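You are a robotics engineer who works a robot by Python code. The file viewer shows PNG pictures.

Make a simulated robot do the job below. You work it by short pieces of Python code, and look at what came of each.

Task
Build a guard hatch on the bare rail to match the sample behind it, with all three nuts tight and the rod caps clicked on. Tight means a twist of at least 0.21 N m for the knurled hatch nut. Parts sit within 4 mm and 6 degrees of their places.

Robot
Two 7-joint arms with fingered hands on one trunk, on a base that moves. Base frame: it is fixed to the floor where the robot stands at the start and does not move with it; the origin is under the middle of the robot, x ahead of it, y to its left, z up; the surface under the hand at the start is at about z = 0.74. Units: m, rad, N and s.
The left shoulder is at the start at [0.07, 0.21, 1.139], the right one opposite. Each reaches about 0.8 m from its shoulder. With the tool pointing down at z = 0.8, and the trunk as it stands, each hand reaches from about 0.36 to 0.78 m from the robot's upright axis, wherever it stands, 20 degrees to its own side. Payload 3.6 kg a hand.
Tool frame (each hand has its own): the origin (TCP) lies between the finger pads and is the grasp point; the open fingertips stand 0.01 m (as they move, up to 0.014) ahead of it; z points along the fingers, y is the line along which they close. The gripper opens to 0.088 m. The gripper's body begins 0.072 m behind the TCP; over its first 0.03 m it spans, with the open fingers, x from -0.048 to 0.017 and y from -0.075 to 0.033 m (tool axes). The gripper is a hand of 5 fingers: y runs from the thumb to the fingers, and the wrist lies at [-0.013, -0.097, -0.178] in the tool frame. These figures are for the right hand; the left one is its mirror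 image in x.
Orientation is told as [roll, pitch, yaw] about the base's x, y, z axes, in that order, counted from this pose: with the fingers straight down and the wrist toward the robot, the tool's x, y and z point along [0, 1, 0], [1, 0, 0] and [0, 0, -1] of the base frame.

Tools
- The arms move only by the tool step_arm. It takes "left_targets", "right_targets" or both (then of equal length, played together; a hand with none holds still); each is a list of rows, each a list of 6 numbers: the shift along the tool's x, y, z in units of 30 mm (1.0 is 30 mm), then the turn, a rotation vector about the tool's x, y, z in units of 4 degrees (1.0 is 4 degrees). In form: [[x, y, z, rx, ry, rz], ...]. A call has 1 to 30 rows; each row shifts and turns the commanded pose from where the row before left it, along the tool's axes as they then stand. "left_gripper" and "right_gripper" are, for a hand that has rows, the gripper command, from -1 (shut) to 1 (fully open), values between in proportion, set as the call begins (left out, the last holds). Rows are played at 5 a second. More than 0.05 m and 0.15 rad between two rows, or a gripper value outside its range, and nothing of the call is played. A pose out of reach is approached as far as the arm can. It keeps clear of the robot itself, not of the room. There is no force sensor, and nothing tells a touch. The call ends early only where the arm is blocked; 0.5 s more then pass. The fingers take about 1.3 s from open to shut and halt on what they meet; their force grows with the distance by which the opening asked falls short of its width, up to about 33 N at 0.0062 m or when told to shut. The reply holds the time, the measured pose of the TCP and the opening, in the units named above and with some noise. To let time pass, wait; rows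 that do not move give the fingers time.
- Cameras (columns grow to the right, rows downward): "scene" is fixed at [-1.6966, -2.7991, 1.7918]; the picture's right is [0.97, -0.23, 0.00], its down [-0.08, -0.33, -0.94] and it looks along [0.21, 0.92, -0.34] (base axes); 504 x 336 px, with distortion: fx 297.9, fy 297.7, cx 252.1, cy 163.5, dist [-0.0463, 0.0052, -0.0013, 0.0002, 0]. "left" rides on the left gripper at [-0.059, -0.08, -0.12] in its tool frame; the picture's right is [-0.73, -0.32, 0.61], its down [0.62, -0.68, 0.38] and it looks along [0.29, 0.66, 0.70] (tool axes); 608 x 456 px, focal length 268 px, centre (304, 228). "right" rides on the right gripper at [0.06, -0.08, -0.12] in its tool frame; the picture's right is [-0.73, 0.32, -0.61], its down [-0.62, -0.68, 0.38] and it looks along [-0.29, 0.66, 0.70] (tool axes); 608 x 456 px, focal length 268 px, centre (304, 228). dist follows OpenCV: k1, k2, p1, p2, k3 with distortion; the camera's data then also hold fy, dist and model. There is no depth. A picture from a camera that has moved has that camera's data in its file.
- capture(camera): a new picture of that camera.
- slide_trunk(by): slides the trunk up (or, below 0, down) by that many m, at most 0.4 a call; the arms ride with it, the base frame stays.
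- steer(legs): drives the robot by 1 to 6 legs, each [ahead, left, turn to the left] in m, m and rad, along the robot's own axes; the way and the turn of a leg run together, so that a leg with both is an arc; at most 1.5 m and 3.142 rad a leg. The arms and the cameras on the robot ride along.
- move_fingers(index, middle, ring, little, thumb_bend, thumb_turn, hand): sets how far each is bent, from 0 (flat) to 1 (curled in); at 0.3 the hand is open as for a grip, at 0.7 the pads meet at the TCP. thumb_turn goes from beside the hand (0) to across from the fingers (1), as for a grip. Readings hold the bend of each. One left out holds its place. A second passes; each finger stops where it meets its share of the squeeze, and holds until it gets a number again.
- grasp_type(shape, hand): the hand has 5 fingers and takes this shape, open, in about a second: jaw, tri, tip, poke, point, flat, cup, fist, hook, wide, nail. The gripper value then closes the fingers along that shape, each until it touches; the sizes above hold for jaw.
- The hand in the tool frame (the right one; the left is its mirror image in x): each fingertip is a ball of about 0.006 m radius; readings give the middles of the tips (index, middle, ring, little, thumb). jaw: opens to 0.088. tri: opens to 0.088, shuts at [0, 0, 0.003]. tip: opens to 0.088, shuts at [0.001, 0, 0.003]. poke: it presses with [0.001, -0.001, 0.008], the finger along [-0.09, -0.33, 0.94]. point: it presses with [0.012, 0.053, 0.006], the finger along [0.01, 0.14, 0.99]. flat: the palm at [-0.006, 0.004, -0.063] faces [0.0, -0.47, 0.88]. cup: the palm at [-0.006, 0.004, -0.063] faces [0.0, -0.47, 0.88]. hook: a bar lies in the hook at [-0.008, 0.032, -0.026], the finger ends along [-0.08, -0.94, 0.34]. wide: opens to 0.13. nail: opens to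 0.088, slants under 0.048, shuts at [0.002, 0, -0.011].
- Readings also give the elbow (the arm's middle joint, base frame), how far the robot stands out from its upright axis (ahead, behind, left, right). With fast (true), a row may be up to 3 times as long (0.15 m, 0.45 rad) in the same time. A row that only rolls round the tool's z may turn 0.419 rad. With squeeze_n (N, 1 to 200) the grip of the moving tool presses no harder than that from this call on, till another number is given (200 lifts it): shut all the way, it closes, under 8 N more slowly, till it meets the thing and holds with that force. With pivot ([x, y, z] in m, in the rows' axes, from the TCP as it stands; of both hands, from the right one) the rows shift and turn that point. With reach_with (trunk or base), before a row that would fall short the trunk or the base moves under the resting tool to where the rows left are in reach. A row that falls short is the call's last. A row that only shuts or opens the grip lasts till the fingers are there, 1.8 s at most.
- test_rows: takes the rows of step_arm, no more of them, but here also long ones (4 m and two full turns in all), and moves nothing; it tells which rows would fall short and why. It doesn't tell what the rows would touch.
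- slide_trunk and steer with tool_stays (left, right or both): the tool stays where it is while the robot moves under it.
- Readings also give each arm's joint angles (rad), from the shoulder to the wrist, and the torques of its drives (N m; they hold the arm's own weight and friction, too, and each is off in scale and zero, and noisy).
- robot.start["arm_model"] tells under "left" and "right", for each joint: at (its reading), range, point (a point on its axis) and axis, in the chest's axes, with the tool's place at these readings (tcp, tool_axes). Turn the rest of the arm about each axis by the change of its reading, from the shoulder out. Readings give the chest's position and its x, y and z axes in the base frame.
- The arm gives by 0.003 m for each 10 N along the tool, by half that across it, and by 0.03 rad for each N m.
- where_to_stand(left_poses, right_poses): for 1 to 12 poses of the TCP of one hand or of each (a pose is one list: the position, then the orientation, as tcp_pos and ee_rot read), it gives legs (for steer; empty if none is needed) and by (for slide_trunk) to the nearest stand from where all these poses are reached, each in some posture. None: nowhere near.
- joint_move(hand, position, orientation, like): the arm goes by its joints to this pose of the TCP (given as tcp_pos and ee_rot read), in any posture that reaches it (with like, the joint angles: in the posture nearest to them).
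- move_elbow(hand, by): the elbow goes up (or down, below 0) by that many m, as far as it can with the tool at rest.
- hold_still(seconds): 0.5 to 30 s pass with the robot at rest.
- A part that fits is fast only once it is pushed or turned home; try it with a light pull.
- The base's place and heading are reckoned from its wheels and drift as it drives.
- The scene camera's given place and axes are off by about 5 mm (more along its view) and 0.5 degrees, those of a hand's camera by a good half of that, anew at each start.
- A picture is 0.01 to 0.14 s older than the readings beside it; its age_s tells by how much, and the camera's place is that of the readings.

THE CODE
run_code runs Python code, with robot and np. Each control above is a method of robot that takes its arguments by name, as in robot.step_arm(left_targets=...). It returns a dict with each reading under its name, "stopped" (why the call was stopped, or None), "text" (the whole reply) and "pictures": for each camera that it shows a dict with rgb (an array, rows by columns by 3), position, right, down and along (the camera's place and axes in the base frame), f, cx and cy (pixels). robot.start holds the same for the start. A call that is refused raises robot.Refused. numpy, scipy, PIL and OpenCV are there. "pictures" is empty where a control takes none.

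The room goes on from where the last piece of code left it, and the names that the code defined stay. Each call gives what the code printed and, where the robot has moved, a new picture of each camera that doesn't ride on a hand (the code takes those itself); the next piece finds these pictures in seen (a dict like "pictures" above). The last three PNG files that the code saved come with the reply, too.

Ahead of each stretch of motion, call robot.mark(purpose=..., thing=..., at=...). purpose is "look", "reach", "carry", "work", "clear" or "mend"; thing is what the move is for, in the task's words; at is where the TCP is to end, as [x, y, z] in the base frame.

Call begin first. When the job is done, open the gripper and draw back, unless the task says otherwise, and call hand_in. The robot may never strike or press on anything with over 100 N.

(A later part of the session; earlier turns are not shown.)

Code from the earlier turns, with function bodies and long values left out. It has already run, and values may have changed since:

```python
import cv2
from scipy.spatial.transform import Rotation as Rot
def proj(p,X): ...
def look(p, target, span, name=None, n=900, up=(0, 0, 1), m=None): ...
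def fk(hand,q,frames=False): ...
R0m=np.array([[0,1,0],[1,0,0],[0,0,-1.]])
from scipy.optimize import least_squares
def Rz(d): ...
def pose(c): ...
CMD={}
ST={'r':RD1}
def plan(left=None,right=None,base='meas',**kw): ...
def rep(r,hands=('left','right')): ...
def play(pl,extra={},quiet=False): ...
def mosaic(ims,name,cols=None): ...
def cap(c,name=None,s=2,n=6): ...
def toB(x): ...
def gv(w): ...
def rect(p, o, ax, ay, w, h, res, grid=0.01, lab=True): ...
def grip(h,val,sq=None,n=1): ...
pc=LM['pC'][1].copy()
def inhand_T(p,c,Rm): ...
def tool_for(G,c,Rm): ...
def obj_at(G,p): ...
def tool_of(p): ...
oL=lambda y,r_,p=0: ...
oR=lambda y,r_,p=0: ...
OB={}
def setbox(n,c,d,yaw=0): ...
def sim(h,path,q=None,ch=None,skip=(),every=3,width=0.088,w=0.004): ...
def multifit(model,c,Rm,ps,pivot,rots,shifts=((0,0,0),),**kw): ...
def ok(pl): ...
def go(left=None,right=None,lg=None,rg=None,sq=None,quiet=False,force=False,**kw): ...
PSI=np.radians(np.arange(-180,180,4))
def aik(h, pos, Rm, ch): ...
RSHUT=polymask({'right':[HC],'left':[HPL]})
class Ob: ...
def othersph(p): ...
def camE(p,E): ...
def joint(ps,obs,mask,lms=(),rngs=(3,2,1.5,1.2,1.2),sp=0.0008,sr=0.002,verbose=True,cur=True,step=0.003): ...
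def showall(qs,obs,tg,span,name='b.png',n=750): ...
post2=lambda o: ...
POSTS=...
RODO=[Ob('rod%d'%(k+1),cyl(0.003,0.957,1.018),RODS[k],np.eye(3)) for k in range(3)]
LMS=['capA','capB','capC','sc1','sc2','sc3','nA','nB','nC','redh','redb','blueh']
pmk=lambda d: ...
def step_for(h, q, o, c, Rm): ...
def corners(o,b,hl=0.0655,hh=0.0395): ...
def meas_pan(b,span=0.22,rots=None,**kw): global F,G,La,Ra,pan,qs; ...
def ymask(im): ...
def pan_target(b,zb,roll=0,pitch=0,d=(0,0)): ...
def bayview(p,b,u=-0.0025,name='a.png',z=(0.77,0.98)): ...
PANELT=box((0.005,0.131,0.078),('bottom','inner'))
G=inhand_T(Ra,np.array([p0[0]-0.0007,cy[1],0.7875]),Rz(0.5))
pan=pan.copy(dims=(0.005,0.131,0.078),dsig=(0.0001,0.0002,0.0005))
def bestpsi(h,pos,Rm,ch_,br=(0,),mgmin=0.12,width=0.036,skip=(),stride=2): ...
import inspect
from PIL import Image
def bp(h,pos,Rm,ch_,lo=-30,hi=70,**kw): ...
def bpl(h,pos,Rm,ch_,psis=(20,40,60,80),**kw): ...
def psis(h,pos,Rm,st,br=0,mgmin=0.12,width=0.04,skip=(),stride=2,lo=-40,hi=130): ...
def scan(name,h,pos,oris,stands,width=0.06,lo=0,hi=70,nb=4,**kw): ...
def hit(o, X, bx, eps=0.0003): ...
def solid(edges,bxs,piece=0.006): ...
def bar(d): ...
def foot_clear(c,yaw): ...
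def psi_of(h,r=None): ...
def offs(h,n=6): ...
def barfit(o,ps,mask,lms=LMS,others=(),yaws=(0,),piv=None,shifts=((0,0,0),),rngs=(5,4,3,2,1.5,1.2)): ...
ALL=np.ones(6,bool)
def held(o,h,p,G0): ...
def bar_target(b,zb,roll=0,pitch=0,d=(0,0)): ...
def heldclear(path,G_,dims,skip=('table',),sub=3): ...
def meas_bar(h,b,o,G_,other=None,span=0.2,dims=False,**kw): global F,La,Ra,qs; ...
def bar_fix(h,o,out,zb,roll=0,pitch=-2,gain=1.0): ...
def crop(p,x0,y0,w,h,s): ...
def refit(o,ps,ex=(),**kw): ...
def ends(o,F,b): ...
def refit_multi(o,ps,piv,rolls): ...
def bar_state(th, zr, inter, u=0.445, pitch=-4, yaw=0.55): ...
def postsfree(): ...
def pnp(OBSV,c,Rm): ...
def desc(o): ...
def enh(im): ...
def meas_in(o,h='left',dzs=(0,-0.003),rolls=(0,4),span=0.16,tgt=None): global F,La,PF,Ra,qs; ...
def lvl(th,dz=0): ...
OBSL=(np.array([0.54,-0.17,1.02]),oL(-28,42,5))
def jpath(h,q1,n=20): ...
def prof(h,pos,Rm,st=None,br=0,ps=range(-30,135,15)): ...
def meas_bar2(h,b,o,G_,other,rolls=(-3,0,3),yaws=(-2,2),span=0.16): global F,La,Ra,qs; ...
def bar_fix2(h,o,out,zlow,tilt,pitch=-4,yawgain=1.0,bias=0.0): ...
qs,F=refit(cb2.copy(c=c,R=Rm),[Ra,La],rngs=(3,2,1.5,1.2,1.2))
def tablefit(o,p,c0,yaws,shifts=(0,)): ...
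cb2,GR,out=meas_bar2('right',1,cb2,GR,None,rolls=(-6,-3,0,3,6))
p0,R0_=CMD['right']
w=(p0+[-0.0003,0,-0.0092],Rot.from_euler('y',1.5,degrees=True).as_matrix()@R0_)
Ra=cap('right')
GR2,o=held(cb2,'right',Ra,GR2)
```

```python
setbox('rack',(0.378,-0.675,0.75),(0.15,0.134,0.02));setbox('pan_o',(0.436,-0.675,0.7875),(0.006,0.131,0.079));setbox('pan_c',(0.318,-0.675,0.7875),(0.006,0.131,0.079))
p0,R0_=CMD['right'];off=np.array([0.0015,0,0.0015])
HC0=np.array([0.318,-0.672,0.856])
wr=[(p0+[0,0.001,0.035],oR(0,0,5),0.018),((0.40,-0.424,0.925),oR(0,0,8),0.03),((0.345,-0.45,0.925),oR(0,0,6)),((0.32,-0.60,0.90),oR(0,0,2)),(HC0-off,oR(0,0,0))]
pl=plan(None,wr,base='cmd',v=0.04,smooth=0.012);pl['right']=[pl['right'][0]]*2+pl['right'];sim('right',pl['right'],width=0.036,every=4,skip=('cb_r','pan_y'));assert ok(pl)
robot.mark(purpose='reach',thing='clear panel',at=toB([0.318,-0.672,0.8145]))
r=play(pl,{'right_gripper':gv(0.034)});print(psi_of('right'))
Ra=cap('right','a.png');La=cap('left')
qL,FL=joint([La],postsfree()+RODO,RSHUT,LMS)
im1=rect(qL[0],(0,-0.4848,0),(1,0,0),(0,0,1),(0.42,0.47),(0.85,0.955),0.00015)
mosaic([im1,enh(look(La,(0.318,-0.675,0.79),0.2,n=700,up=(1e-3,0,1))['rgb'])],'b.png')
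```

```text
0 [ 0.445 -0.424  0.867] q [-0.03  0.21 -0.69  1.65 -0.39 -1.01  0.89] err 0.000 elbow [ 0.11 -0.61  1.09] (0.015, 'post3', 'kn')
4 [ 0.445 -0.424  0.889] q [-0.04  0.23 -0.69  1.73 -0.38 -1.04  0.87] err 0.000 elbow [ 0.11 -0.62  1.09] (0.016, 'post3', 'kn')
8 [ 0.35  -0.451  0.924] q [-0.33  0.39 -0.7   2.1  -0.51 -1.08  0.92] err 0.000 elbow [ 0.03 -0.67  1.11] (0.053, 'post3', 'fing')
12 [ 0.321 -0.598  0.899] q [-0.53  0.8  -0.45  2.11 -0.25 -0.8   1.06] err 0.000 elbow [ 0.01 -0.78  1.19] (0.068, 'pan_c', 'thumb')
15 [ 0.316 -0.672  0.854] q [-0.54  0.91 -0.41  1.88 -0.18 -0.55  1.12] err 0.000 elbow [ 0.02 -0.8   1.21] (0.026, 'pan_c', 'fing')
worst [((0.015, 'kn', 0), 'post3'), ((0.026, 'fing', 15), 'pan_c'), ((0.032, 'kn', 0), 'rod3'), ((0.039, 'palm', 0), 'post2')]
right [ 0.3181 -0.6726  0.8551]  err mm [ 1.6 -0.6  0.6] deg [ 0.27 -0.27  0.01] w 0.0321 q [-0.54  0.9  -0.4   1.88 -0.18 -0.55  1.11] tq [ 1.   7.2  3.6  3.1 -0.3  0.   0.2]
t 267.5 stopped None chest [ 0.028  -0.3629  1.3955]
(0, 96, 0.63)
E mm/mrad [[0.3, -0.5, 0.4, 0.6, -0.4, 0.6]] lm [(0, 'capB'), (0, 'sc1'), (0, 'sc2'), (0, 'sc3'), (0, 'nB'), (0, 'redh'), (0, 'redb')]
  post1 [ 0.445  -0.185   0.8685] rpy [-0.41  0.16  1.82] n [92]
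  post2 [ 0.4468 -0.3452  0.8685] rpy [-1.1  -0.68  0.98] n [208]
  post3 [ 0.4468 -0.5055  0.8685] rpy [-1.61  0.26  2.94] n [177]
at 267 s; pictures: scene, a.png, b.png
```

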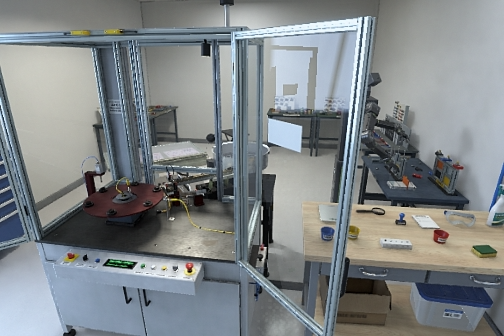

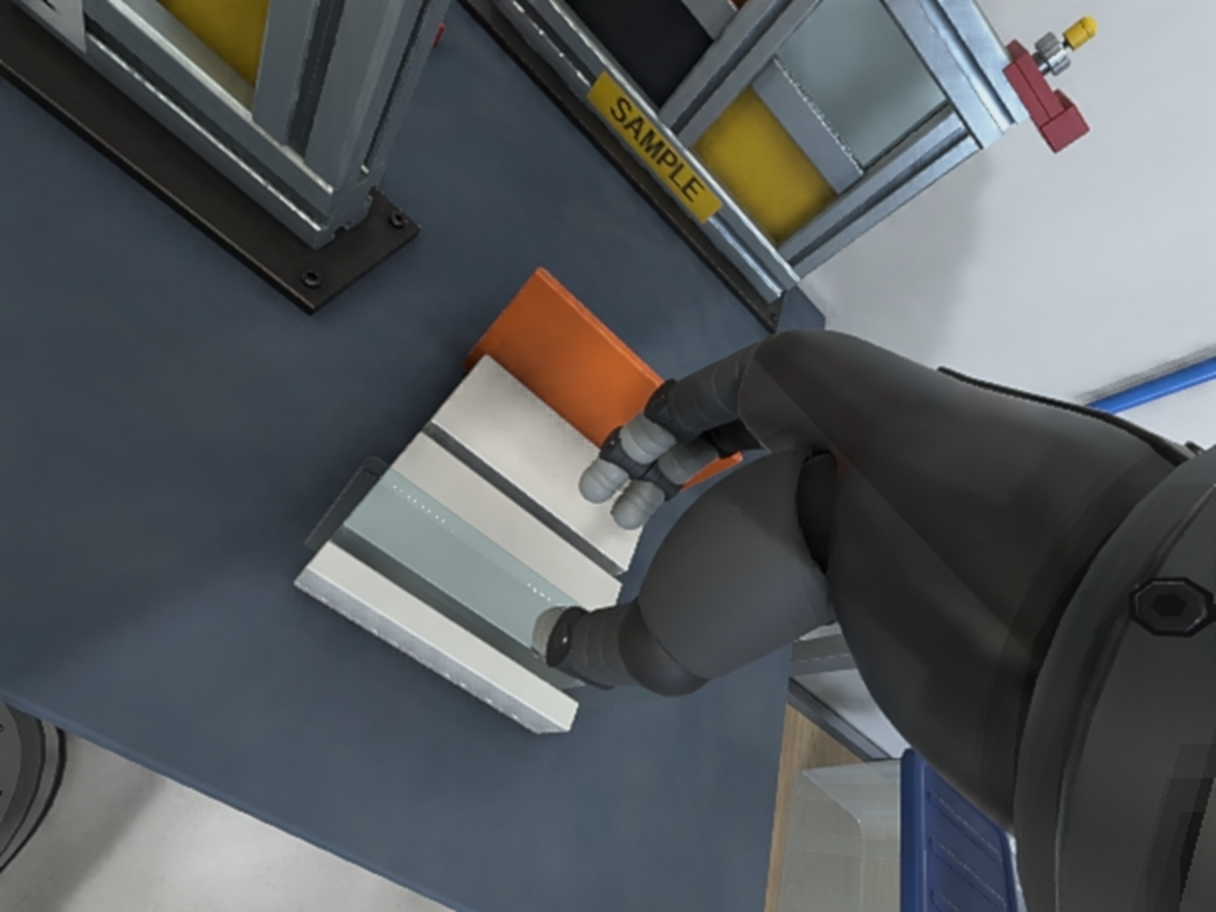

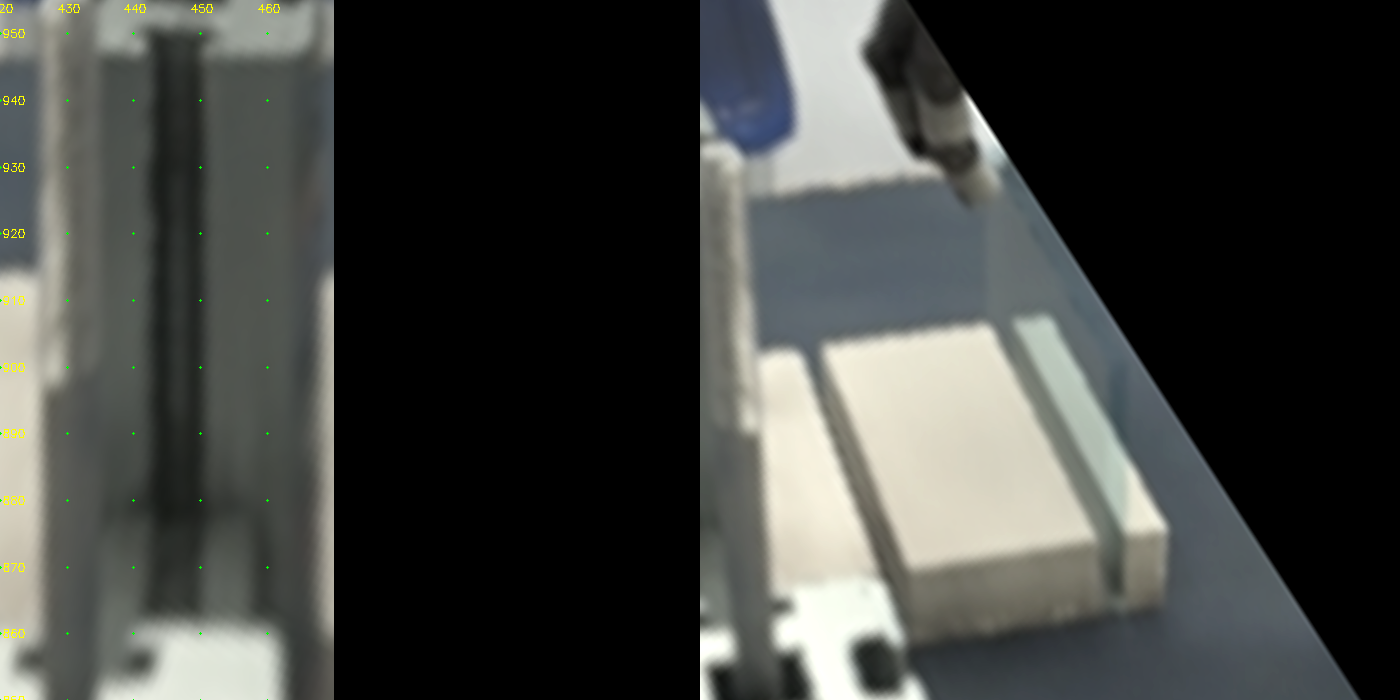

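```python
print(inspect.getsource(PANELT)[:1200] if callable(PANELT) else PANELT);print(pan.mk,pan.dims,pan.free,pan.dsig)
pc=pan.copy(name='clear',c=np.array([0.318,-0.675,0.7875]),R=Rz(0),free=np.array((1,1,0,0,1,1),bool),dsig=None,occ=None)
po=pan.copy(name='orange',c=np.array([0.436,-0.675,0.7875]),R=Rz(0),free=np.array((1,1,0,0,1,1),bool),dsig=None)
qs,F=joint([Ra,La],POSTS+[pc,po],RSHUT,LMS,rngs=(3,2,1.5,1.2,1.2));print(tool_of(qs[0])[0])
showall(qs[:1],[F['clear'],F['orange']],(0.37,-0.675,0.79),0.24,'a.png',n=1000)
mosaic([enh(look(qs[0],(0.318,-0.66,0.79),0.15,n=900,up=(1e-3,0,1))['rgb'])],'b.png')
```

```text
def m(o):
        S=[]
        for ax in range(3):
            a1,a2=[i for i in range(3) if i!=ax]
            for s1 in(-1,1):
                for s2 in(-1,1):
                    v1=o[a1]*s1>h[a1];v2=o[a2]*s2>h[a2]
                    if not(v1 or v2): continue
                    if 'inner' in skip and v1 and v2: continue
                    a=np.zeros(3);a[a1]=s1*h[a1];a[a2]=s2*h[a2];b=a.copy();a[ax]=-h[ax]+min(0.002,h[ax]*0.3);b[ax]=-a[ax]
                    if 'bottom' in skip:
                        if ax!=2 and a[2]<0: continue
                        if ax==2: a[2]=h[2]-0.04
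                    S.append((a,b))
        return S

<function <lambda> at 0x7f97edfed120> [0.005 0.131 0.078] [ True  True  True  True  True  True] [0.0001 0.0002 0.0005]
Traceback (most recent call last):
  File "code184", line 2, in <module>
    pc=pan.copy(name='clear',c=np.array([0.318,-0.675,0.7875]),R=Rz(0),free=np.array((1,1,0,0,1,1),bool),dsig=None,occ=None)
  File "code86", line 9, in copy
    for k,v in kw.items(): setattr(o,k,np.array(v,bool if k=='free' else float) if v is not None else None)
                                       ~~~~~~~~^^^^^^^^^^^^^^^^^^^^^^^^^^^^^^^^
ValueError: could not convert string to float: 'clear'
at 267 s; pictures: none, as the robot has not moved
```

```python
pc=pan.copy(c=np.array([0.318,-0.675,0.7875]),R=Rz(0),free=np.array((1,1,0,0,1,1),bool),dsig=None,occ=None);pc.name='clear'
po=pan.copy(c=np.array([0.436,-0.675,0.7875]),R=Rz(0),free=np.array((1,1,0,0,1,1),bool),dsig=None);po.name='orange'
qs,F=joint([Ra,La],POSTS+[pc,po],RSHUT,LMS,rngs=(3,2,1.5,1.2,1.2));print(tool_of(qs[0])[0])
showall(qs[:1],[F['clear'],F['orange']],(0.37,-0.675,0.79),0.24,'a.png',n=1000)
mosaic([enh(look(qs[0],(0.318,-0.66,0.79),0.15,n=900,up=(1e-3,0,1))['rgb'])],'b.png')
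```

```text
E mm/mrad [[-0.2, -0.3, 0.2, -1.1, -1.2, -1.0], [1.0, -0.7, 0.1, 0.7, -0.9, 1.0]] lm [(0, 'sc3'), (1, 'capB'), (1, 'sc1'), (1, 'sc2'), (1, 'sc3'), (1, 'nB'), (1, 'redh'), (1, 'redb')]
  post1 [ 0.4447 -0.1849  0.8685] rpy [0.   0.   1.69] n [0, 89]
  post2 [ 0.4454 -0.3442  0.8685] rpy [ 0.    0.   -0.26] n [0, 180]
  post3 [ 0.4466 -0.5052  0.8685] rpy [0.  0.  2.4] n [80, 183]
  clear [ 0.318  -0.6749  0.7875] rpy [-0.02 -2.08  0.74] dims [  5. 131.  78.] n [38, 18]
  orange [ 0.4351 -0.6738  0.7875] rpy [ 0.   -0.06  0.35] dims [  5. 131.  78.] n [37, 0]
[ 0.3182 -0.6723  0.8548]
at 267 s; pictures: a.png, b.png
```

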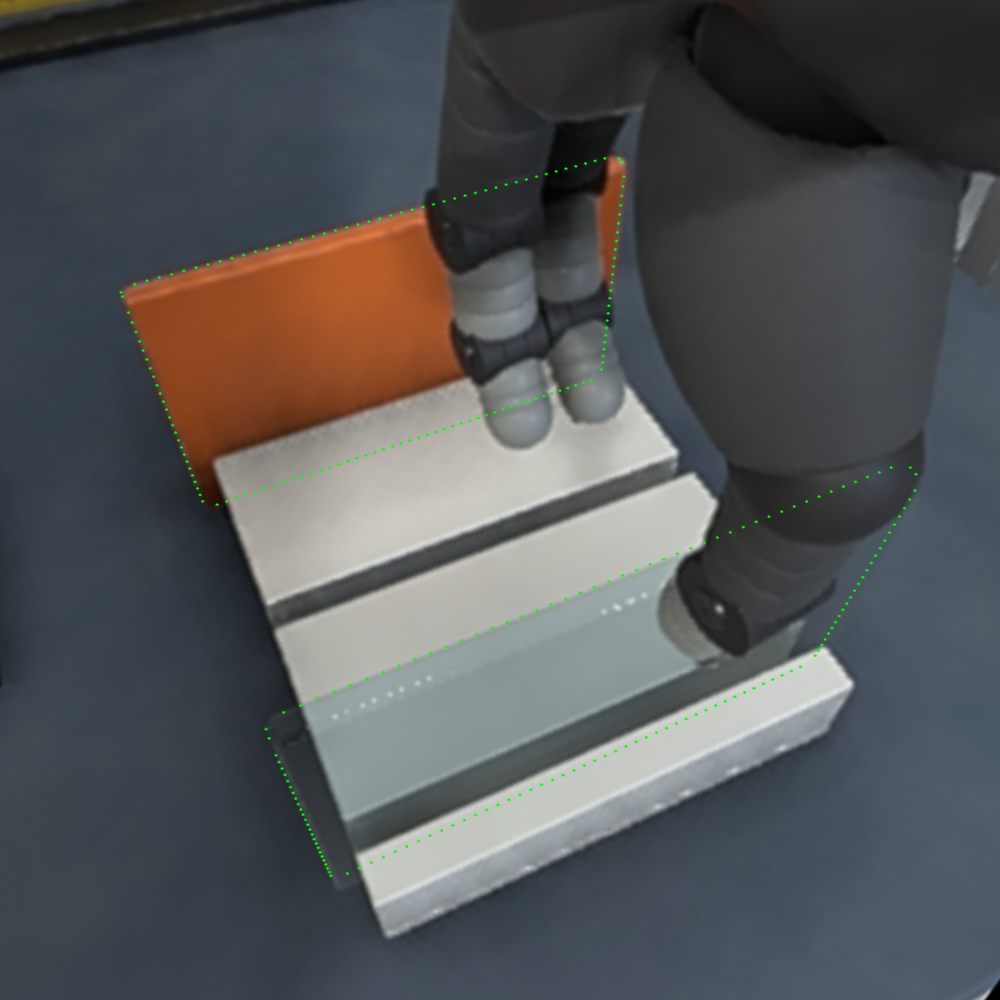

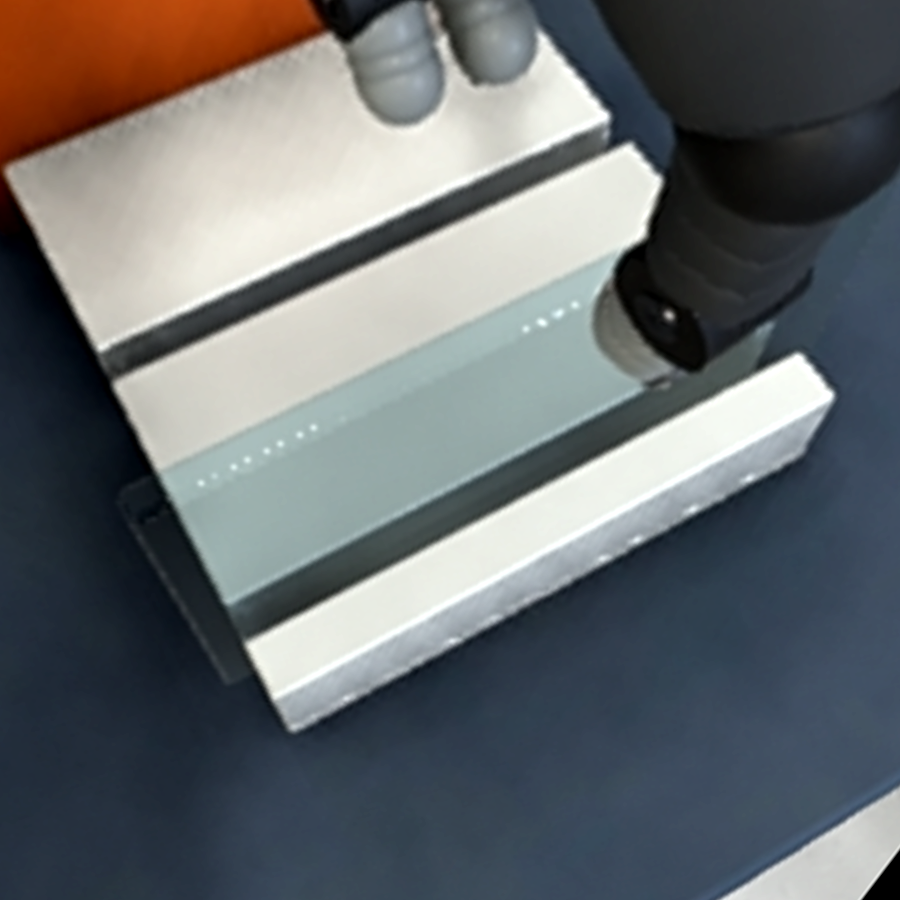

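```python
pc,po=F['clear'],F['orange'];off=tool_of(qs[0])[0]-CMD['right'][0]
g=np.array([0.3175,-0.6748,0.8145]);Og=oR(0.4,0,4)
r=go(None,[(g-off+[0,0,0.018],Og),(g-off,Og)],base='cmd',v=0.014,smooth=0.005)
Ra=cap('right');showall([Ra],[pc],pc.c,0.16,'b.png')
assert abs(pose('right')[0][2]-g[2])<0.003
r=grip('right',-1.0,sq=200)
robot.mark(purpose='carry',thing='clear panel',at=toB([0.446,-0.425,0.9405]))
p0,R0_=CMD['right']
r=go(None,[(p0+[0,0,0.025],R0_,0.012),(p0+[0.004,0.004,0.10],oR(0.4,0,5),0.03)],base='cmd',smooth=0);print(psi_of('right'))
Ra=cap('right','a.png')
```

```text
right [ 0.3185 -0.6755  0.8142]  err mm [ 2.6 -1.   0. ] deg [ 0.03 -0.28 -0.31] w 0.0321 q [-0.53  0.74 -0.36  1.69 -0.39 -0.38  1.16] tq [ 0.1  5.8  3.3  3.3 -0.4  0.1  0.2]
t 268.8 stopped None chest [ 0.0303 -0.3619  1.3956]
right [ 0.3185 -0.6755  0.814 ]  err mm [ 2.7 -1.  -0.2] deg [ 0.02 -0.31 -0.3 ] w 0.0001 q [-0.53  0.74 -0.36  1.69 -0.39 -0.38  1.16] tq [-0.8  6.2  3.4  3.4 -0.3 -0.1  0.2]
t 270.9 stopped None chest [ 0.0304 -0.3619  1.3955]
[[0.0061, 0.0043, 0.0034], [-0.0071, 0.0048, 0.0029], [-0.0207, -0.0053, -0.0509], [-0.0304, -0.0062, -0.0558], [0.0002, -0.0073, 0.0013]] [0.7, 0.7, 0.99, 1.0, 0.68, 1.0]
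right [ 0.3214 -0.672   0.9143]  err mm [ 1.5 -1.5  0.1] deg [ 0.08 -0.14 -0.12] w 0.0001 q [-0.71  0.97 -0.25  2.09 -0.25 -0.6   1.19] tq [-0.2  7.2  4.2  4.2 -0.3  0.   0.3]
t 272.8 stopped None chest [ 0.0303 -0.3621  1.3956]
(0, 96, 0.42)
at 273 s; pictures: scene, b.png, a.png
```

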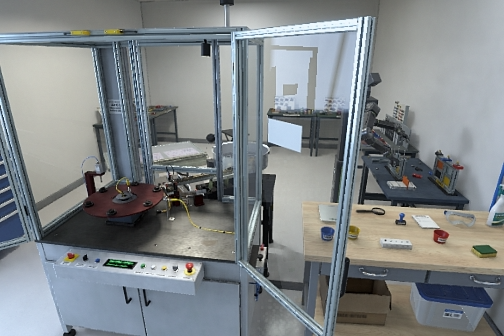

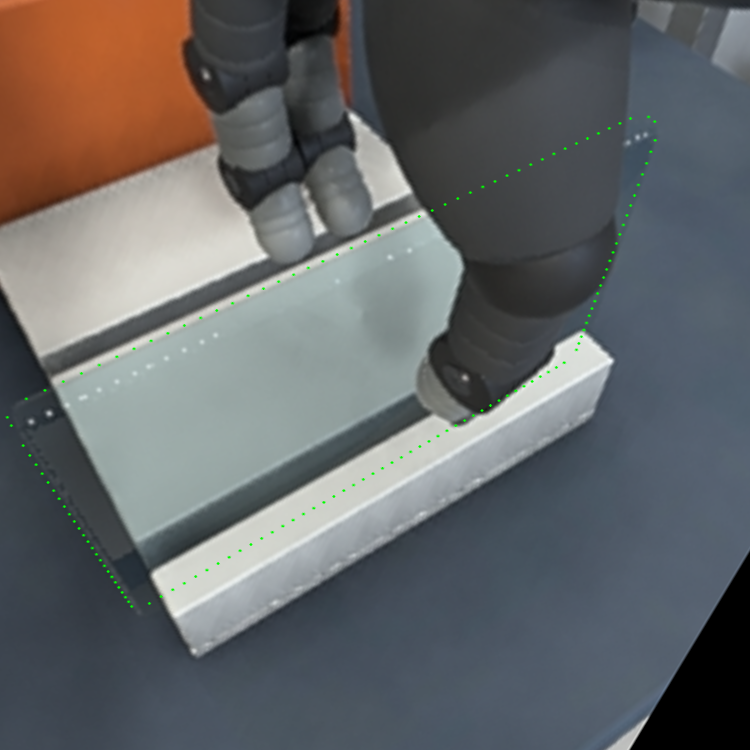

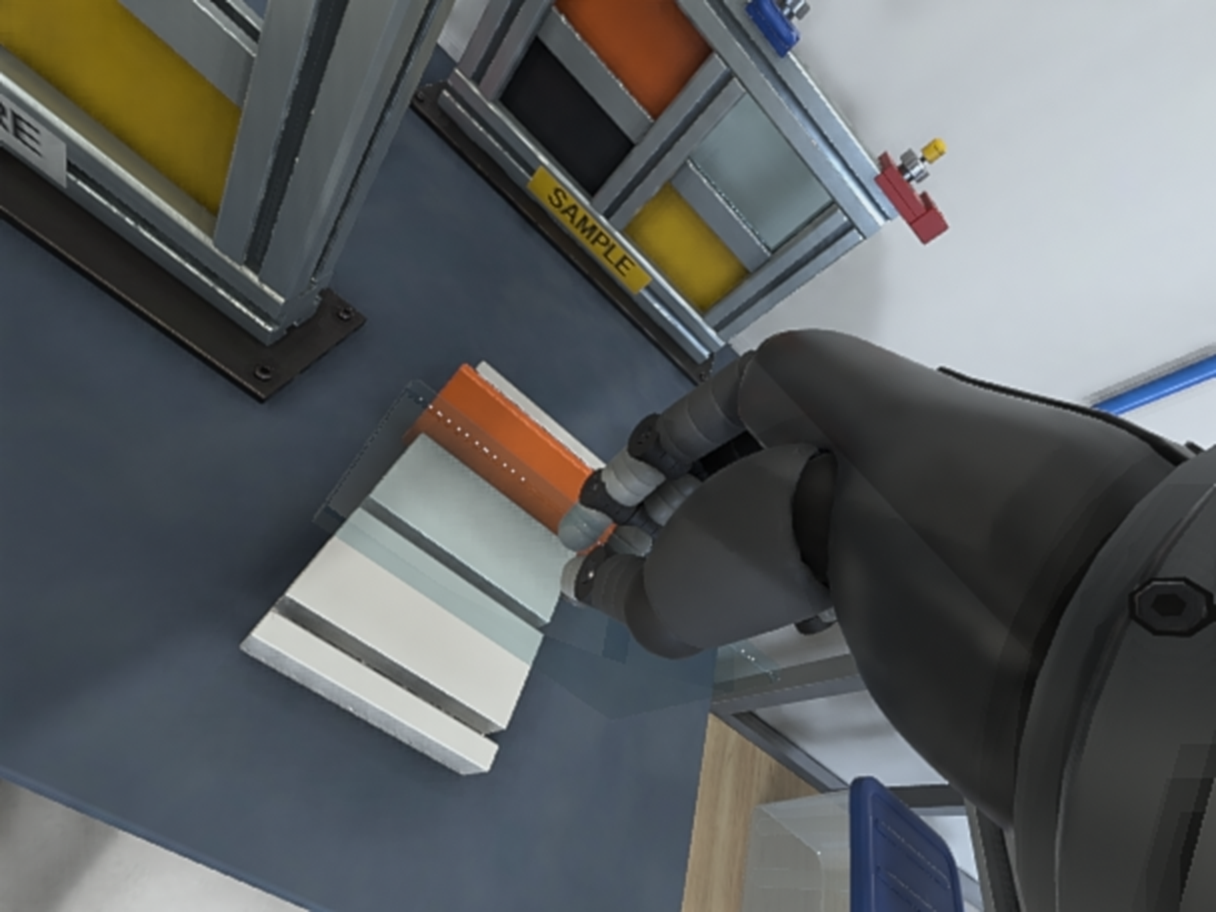

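```python
G=(np.array([0.0003,-0.003,0.0275]),oR(0,0,5.5).T)
c,Rm=obj_at(G,Ra);pcl=pc.copy(c=c,R=Rm,free=ALL)
def gam(p,lo=30,hi=120):
    q=dict(p);x=np.asarray(p['rgb']).astype(float);q['rgb']=np.clip(255*np.log(np.maximum(x,lo)/lo)/np.log(255/lo),0,255).astype(np.uint8);return q
Ra=cap('right',n=20)
V=look(Ra,c,0.17,n=1100,up=(1e-3,0,1));im=V['rgb'].astype(float);bl=cv2.GaussianBlur(im,(0,0),25);hp=np.clip(128+(im-bl)*5,0,255).astype(np.uint8)
Image.fromarray(hp).save('a.png')
c,Rm=multifit(pcl.model(),c,Rm,[Ra],tool_of(Ra)[0],[(0,0,0),(0,3,0),(0,-3,0),(2,0,0),(-2,0,0)],mask=RSHUT,rngs=(4,3,2,1.5,1.2));pcl=pcl.copy(c=c,R=Rm)
G1=inhand_T(Ra,c,Rm);print(G1[0],Rot.from_matrix(R0m@G1[1]).as_euler('xyz',degrees=True));showall([Ra],[pcl],c,0.17,'b.png',n=1000)
```

```text
score 29.5 [ 0.3221 -0.6723  0.8822] [-1.    2.27 -0.21]
score 29.5 [ 0.3221 -0.6723  0.8822] [-1.    2.28 -0.21]
score 29.5 [ 0.3221 -0.6723  0.8822] [-1.    2.28 -0.21]
[-0.0003 -0.0021  0.032 ] [-1.1256  7.4087 -0.4947]
at 273 s; pictures: a.png, b.png
```

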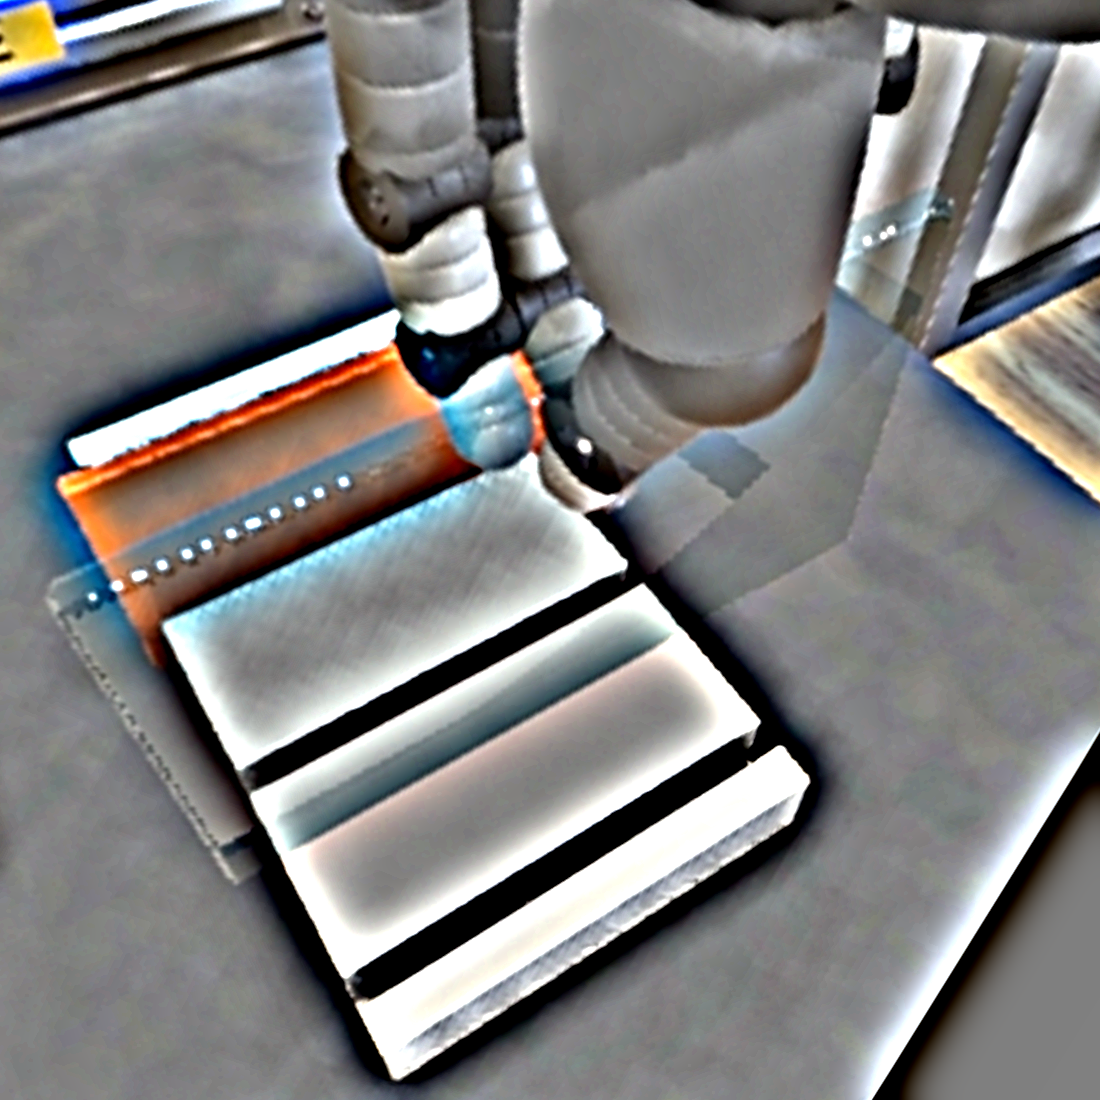

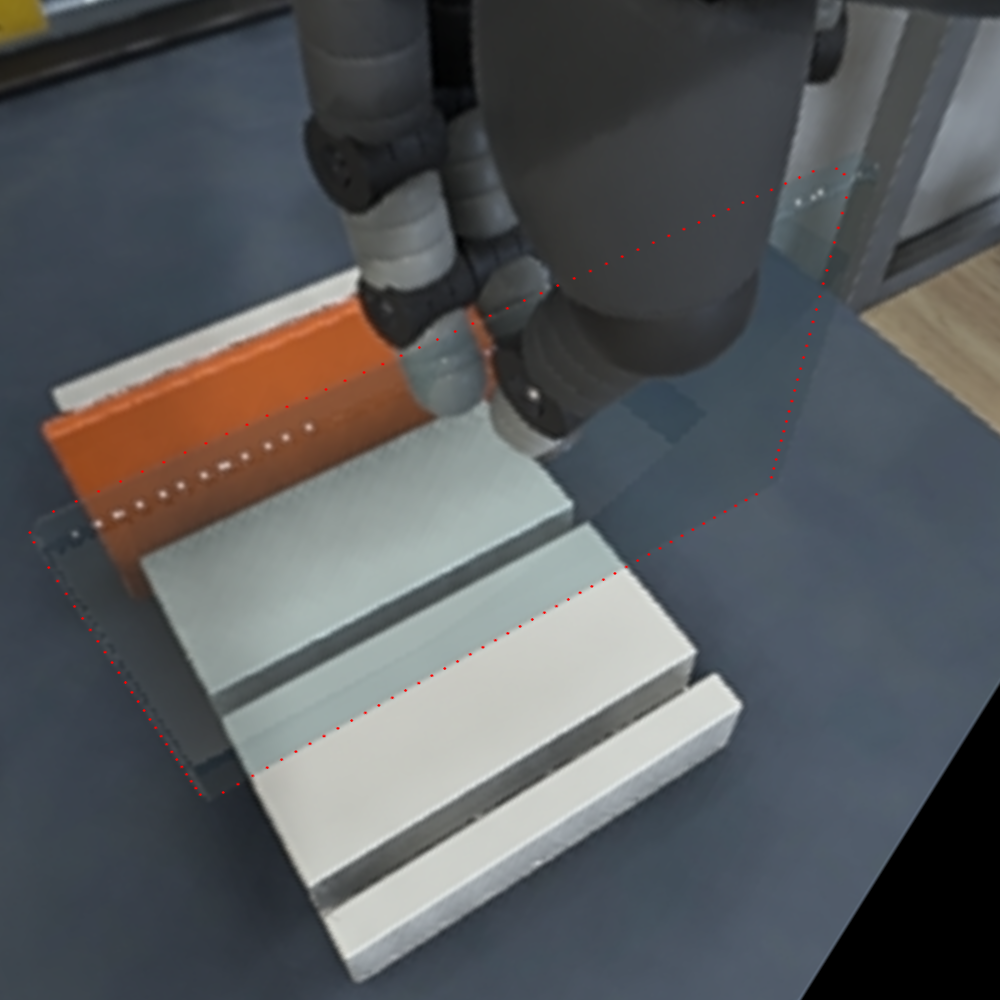

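```python
pt_,pl2,ph_=0.0025,0.0655,0.039
def pnp2(PTS,LNS,c,Rm,prior=None):
    def res(x):
        Q=Rot.from_rotvec(x[3:]).as_matrix()@Rm;cc=c+x[:3];r=[proj(v,cc+Q@np.array(X))-uv for v,X,uv in PTS]
        for v,A,B,uvs in LNS:
            a,b=proj(v,cc+Q@np.array(A)),proj(v,cc+Q@np.array(B));n=np.array([b[1]-a[1],a[0]-b[0]]);n/=np.linalg.norm(n);r.append((np.array(uvs,float)-a)@n)
        if prior is not None: r.append(x/np.array(prior))
        return np.concatenate(r)
    s=least_squares(res,np.zeros(6),x_scale=1e-3);print('res px',s.fun.round(0));return c+s.x[:3],Rot.from_rotvec(s.x[3:]).as_matrix()@Rm
c,Rm=pnp2([(V,(pt_,pl2,ph_),(47,583)),(V,(-pt_,pl2,-ph_),(238,884)),(V,(-pt_,-pl2,-ph_),(850,541)),(V,(-pt_,-pl2,ph_),(956,206)),(V,(pt_,-pl2,ph_),(936,185))],
 [(V,(pt_,pl2,ph_),(pt_,-pl2,ph_),[(110,558),(430,419),(850,222)]),(V,(-pt_,pl2,ph_),(-pt_,-pl2,ph_),[(140,576),(343,482),(880,235)]),(V,(-pt_,pl2,-ph_),(-pt_,-pl2,-ph_),[(298,847),(672,636)])],pcl.c,pcl.R)
pcl=pcl.copy(c=c,R=Rm);G=inhand_T(Ra,c,Rm);print(G[0],Rot.from_matrix(R0m@G[1]).as_euler('xyz',degrees=True));showall([Ra],[pcl],c,0.17,'b.png',n=1000)
pan=pcl
c,Rm=pan_target(1,0.962);hr=tool_for(G,c,Rm);print(hr[0],Rot.from_matrix(hr[1]@R0m.T).as_euler('xyz',degrees=True));prof('right',hr[0],hr[1])
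```

```text
res px [ 0.  0. -1. -1.  1. -3.  1. -2. -3.  1. -3. -7.  1.  3.  3.  4.  1.  2.]
[-0.0014 -0.0048  0.0275] [-0.9232  5.8861 -0.347 ]
[ 0.4481 -0.4239  1.0289] [ 0.8923 -5.8909  0.8536]
-30:0.01 -15:0.14 0:0.05 15:-0.02 30:-0.06 45:-0.09 60:-0.09 75:-0.07 90:-0.03 105:0.03 120:0.11
at 273 s; pictures: b.png
```

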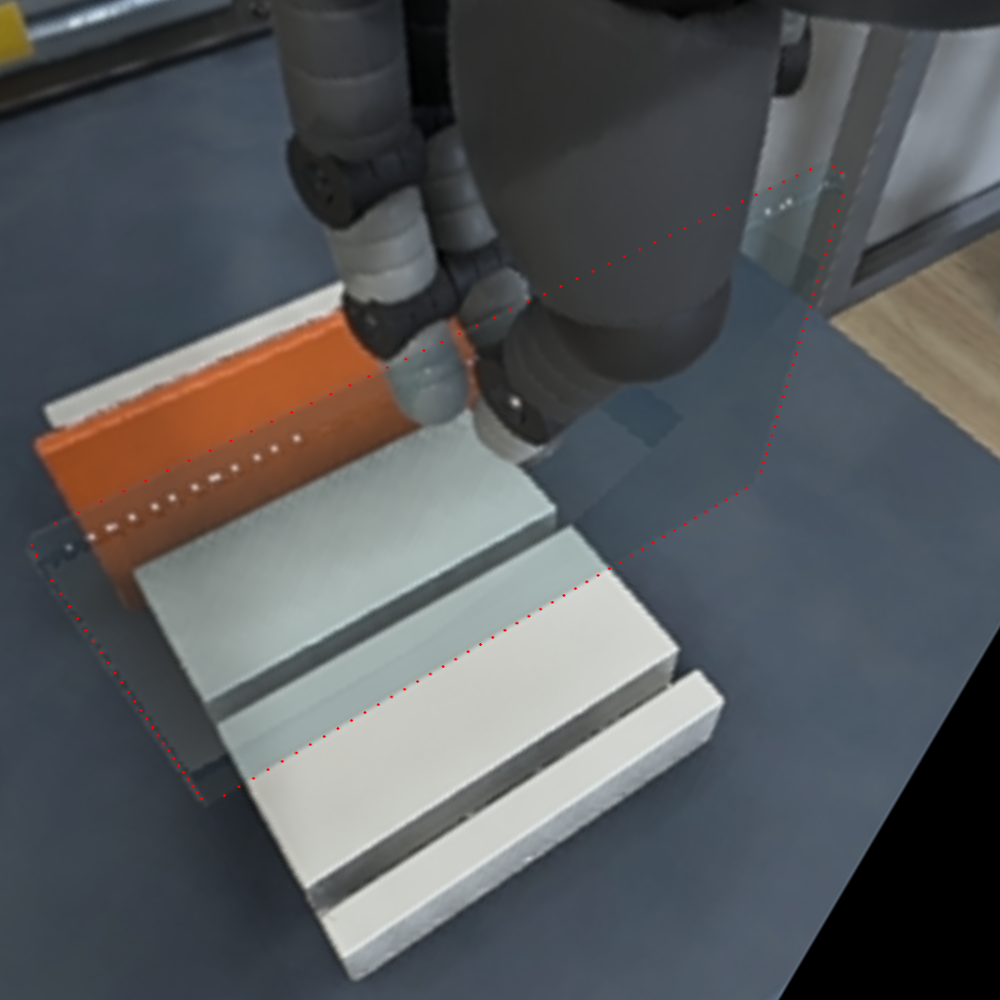

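```python
OB.pop('pan_c');PBOX=(0.005,0.131,0.078)
off=np.array([0.0012,-0.001,0.0015])
wr=[((0.42,-0.665,0.955),oR(2,6,8)),((0.51,-0.63,1.0),oR(3,8,8)),((0.52,-0.53,1.035),oR(2,6,7)),(np.array((0.505,hr[0][1],1.04))-off,hr[1],0.03),(np.array((0.465,hr[0][1],1.036))-off,hr[1],0.02),(hr[0]-off,hr[1],0.012)]
pl=plan(None,wr,base='cmd',v=0.04,smooth=0.012);sim('right',pl['right'],width=0.01,every=2);heldclear(pl['right'],G,PBOX);print(ok(pl))
for p,R_ in pl['right'][::3]: print(p.round(3),end=' ');prof('right',p,R_,ps=range(45,136,15))
```

```text
0 [ 0.32  -0.67   0.914] q [-0.72  0.97 -0.25  2.09 -0.25 -0.6   1.19] err 0.000 elbow [ 0.   -0.82  1.24] (0.129, 'pan_o', 'fing')
2 [ 0.365 -0.668  0.933] q [-0.55  1.05 -0.31  2.07 -0.1  -0.58  1.17] err 0.000 elbow [ 0.04 -0.83  1.25] (0.115, 'pan_o', 'fing')
4 [ 0.436 -0.659  0.963] q [-0.22  1.1  -0.47  2.01  0.17 -0.58  1.06] err 0.000 elbow [ 0.09 -0.84  1.24] (0.12, 'post3', 'fing')
6 [ 0.501 -0.632  0.996] q [ 0.12  1.04 -0.62  1.94  0.4  -0.69  0.89] err 0.000 elbow [ 0.14 -0.82  1.23] (0.112, 'post3', 'thumb')
8 [ 0.517 -0.565  1.023] q [ 0.25  0.86 -0.67  2.02  0.32 -0.98  0.9 ] err 0.000 elbow [ 0.17 -0.79  1.19] (0.071, 'rod3', 'thumb')
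10 [ 0.515 -0.499  1.036] q [ 0.34  0.67 -0.76  2.05  0.19 -1.22  0.93] err 0.000 elbow [ 0.2  -0.74  1.16] (0.047, 'rod3', 'thumb')
12 [ 0.507 -0.441  1.038] q [ 0.39  0.49 -0.87  2.03  0.04 -1.4   0.96] err 0.000 elbow [ 0.22 -0.69  1.14] (0.068, 'rod3', 'thumb')
14 [ 0.477 -0.423  1.036] q [ 0.35  0.45 -0.91  2.09 -0.05 -1.41  0.99] err 0.018 elbow [ 0.21 -0.68  1.13] (0.062, 'rod2', 'thumb')
16 [ 0.45  -0.423  1.029] q [ 0.23  0.44 -0.88  2.15 -0.13 -1.41  0.96] err 0.020 elbow [ 0.18 -0.68  1.12] (0.052, 'rod2', 'fing')
17 [ 0.447 -0.423  1.027] q [ 0.19  0.41 -0.85  2.16 -0.16 -1.41  0.92] err 0.018 elbow [ 0.17 -0.67  1.12] (0.052, 'rod2', 'fing')
worst [((0.047, 'thumb', 10), 'rod3'), ((0.052, 'fing', 16), 'rod2'), ((0.086, 'thumb', 8), 'post3'), ((0.09, 'fing', 17), 'post2')]
held [((0.0109, 17.0), 'rod2'), ((0.0125, 17.0), 'post2'), ((0.0125, 17.0), 'post3'), ((0.0128, 16.666666666666668), 'rod3')]
True
[ 0.32  -0.67   0.914] 45:0.42 60:0.40 75:0.37 90:0.39 105:0.42 120:0.42 135:0.42
[ 0.401 -0.666  0.947] 45:0.48 60:0.48 75:0.48 90:0.48 105:0.48 120:0.48 135:0.06
[ 0.501 -0.632  0.996] 45:0.50 60:0.57 75:0.57 90:0.57 105:0.57 120:0.28 135:-0.12
[ 0.519 -0.529  1.034] 45:0.26 60:0.32 75:0.38 90:0.43 105:0.47 120:0.19 135:-0.08
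[ 0.507 -0.441  1.038] 45:0.02 60:0.04 75:0.09 90:0.14 105:0.21 120:0.22 135:0.01
[ 0.461 -0.423  1.033] 45:-0.08 60:-0.08 75:-0.05 90:-0.01 105:0.06 120:0.15 135:0.01
at 273 s; pictures: scene
```

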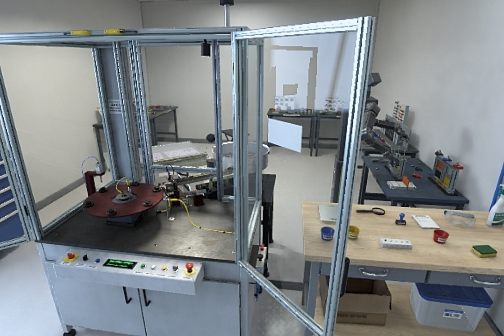

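```python
r=go(None,wr[:3],base='cmd',v=0.04,smooth=0.015);print(psi_of('right'))
def elbow_to(h,psi):
    r=ST['r'];q=np.array(r[h+'_joint angles']);p,Rt=fk(h,q)[:2];Q,M,E,Wc=aik(h,p,Rt,np.zeros(3));b,p0,_=psi_of(h);d=np.degrees(PSI)
    dz=E[np.abs(d-psi).argmin()][2]-E[np.abs(d-p0).argmin()][2];r=robot.move_elbow(hand=h,by=float(dz));rep(r,(h,));print(psi_of(h));return r
if psi_of('right')[1]<100: r=elbow_to('right',112)
pl=plan(None,wr[3:],base='cmd',v=0.035,smooth=0.012);sim('right',pl['right'],width=0.01,every=3);heldclear(pl['right'],G,PBOX);assert ok(pl)
r=play(pl);print(psi_of('right'))
Ra=cap('right',n=20);La=cap('left',n=20)
def hpv(p,tg,span,n=900,k=5,s=25):
    V=look(p,tg,span,n=n,up=(1e-3,0,1));im=V['rgb'].astype(float);V['raw']=V['rgb'];V['rgb']=np.clip(128+(im-cv2.GaussianBlur(im,(0,0),s))*k,0,255).astype(np.uint8);return V
qs,F=joint([Ra,La],POSTS+RODO,RSHUT,LMS);c,Rm=obj_at(G,qs[0]);pan=pan.copy(c=c,R=Rm);corners(pan,1,0.0655,0.039)
VA=hpv(qs[0],c,0.19,k=4);VB=hpv(qs[1],c,0.14,k=4);mosaic([VA['rgb'],VB['rgb']],'a.png');showall(qs,list(F.values())+[pan],c,(0.19,0.14),'b.png',n=900)
```

```text
right [ 0.5207 -0.5327  1.0371]  err mm [ 0.7 -2.7  2.1] deg [ 0.09 -0.44 -0.12] w 0.0001 q [ 0.3   0.76 -0.69  2.05  0.26 -1.11  0.91] tq [ 8.4  4.7  5.1  3.7 -0.4  0.3  0.3]
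t 275.3 stopped None chest [ 0.0305 -0.3617  1.3953]
(0, 56, 0.3)
right [ 0.5211 -0.5327  1.0359]  err mm [ 1.1 -2.7  0.9] deg [ 0.31 -0.5   0.02] w 0.0001 q [ 1.5   0.88 -2.2   2.05  0.2  -0.9   1.9 ] tq [11.4  0.9  5.6  1.2 -0.5 -0.3  0.2]
t 277.5 stopped None chest [ 0.0303 -0.362   1.3971]
(0, 112, 0.36)
0 [ 0.52  -0.53   1.035] q [ 1.45  0.89 -2.13  2.04  0.22 -0.9   1.84] err 0.000 elbow [ 0.31 -0.79  1.36] (0.056, 'rod3', 'thumb')
3 [ 0.51  -0.466  1.037] q [ 1.31  0.72 -1.96  2.04  0.29 -1.16  1.78] err 0.000 elbow [ 0.34 -0.75  1.32] (0.054, 'rod3', 'thumb')
6 [ 0.476 -0.423  1.036] q [ 1.25  0.58 -1.92  2.09  0.29 -1.37  1.82] err 0.000 elbow [ 0.35 -0.72  1.3 ] (0.069, 'rod2', 'thumb')
9 [ 0.447 -0.423  1.027] q [ 1.2   0.59 -1.94  2.15  0.22 -1.41  1.86] err 0.008 elbow [ 0.35 -0.72  1.29] (0.055, 'rod2', 'fing')
worst [((0.047, 'thumb', 2), 'rod3'), ((0.055, 'fing', 9), 'rod2'), ((0.086, 'fing', 9), 'post2'), ((0.088, 'thumb', 2), 'post3')]
held [((0.0109, 9.0), 'rod2'), ((0.0125, 9.0), 'post2'), ((0.0125, 9.0), 'post3'), ((0.0128, 8.666666666666666), 'rod3')]
right [ 0.4476 -0.4243  1.0299]  err mm [ 0.8 -1.4  2.6] deg [ 0.03 -0.21  0.21] w 0.0 q [ 1.38  0.52 -2.13  2.17  0.28 -1.41  2.03] tq [10.8  0.8  5.6  2.1 -0.7 -0.6  0.3]
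t 279.8 stopped None chest [ 0.031  -0.3609  1.3948]
(0, 100, 0.0)
E mm/mrad [[-0.7, -1.0, 0.2, -2.0, -1.4, 1.1], [0.5, -0.7, 0.6, 0.4, -0.5, -0.2]] lm [(0, 'capB'), (0, 'sc1'), (0, 'nA'), (0, 'nB'), (0, 'redh'), (0, 'redb'), (0, 'blueh'), (1, 'capB'), (1, 'sc1'), (1, 'sc2'), (1, 'sc3'), (1, 'nB'), (1, 'redh'), (1, 'redb')]
  post1 [ 0.4447 -0.1853  0.8685] rpy [0.   0.   1.79] n [0, 88]
  post2 [ 0.4456 -0.3448  0.8685] rpy [ 0.    0.   -0.19] n [221, 183]
  post3 [ 0.447  -0.5045  0.8685] rpy [0.   0.   2.66] n [190, 180]
  left foot: du -0.0  gap to slot bottom 1.1  z 0.9628 | top du -0.2 gap 1.2
  right foot: du 0.0  gap to slot bottom 2.6  z 0.9626 | top du -0.1 gap 2.4
at 280 s; pictures: scene, a.png, b.png
```

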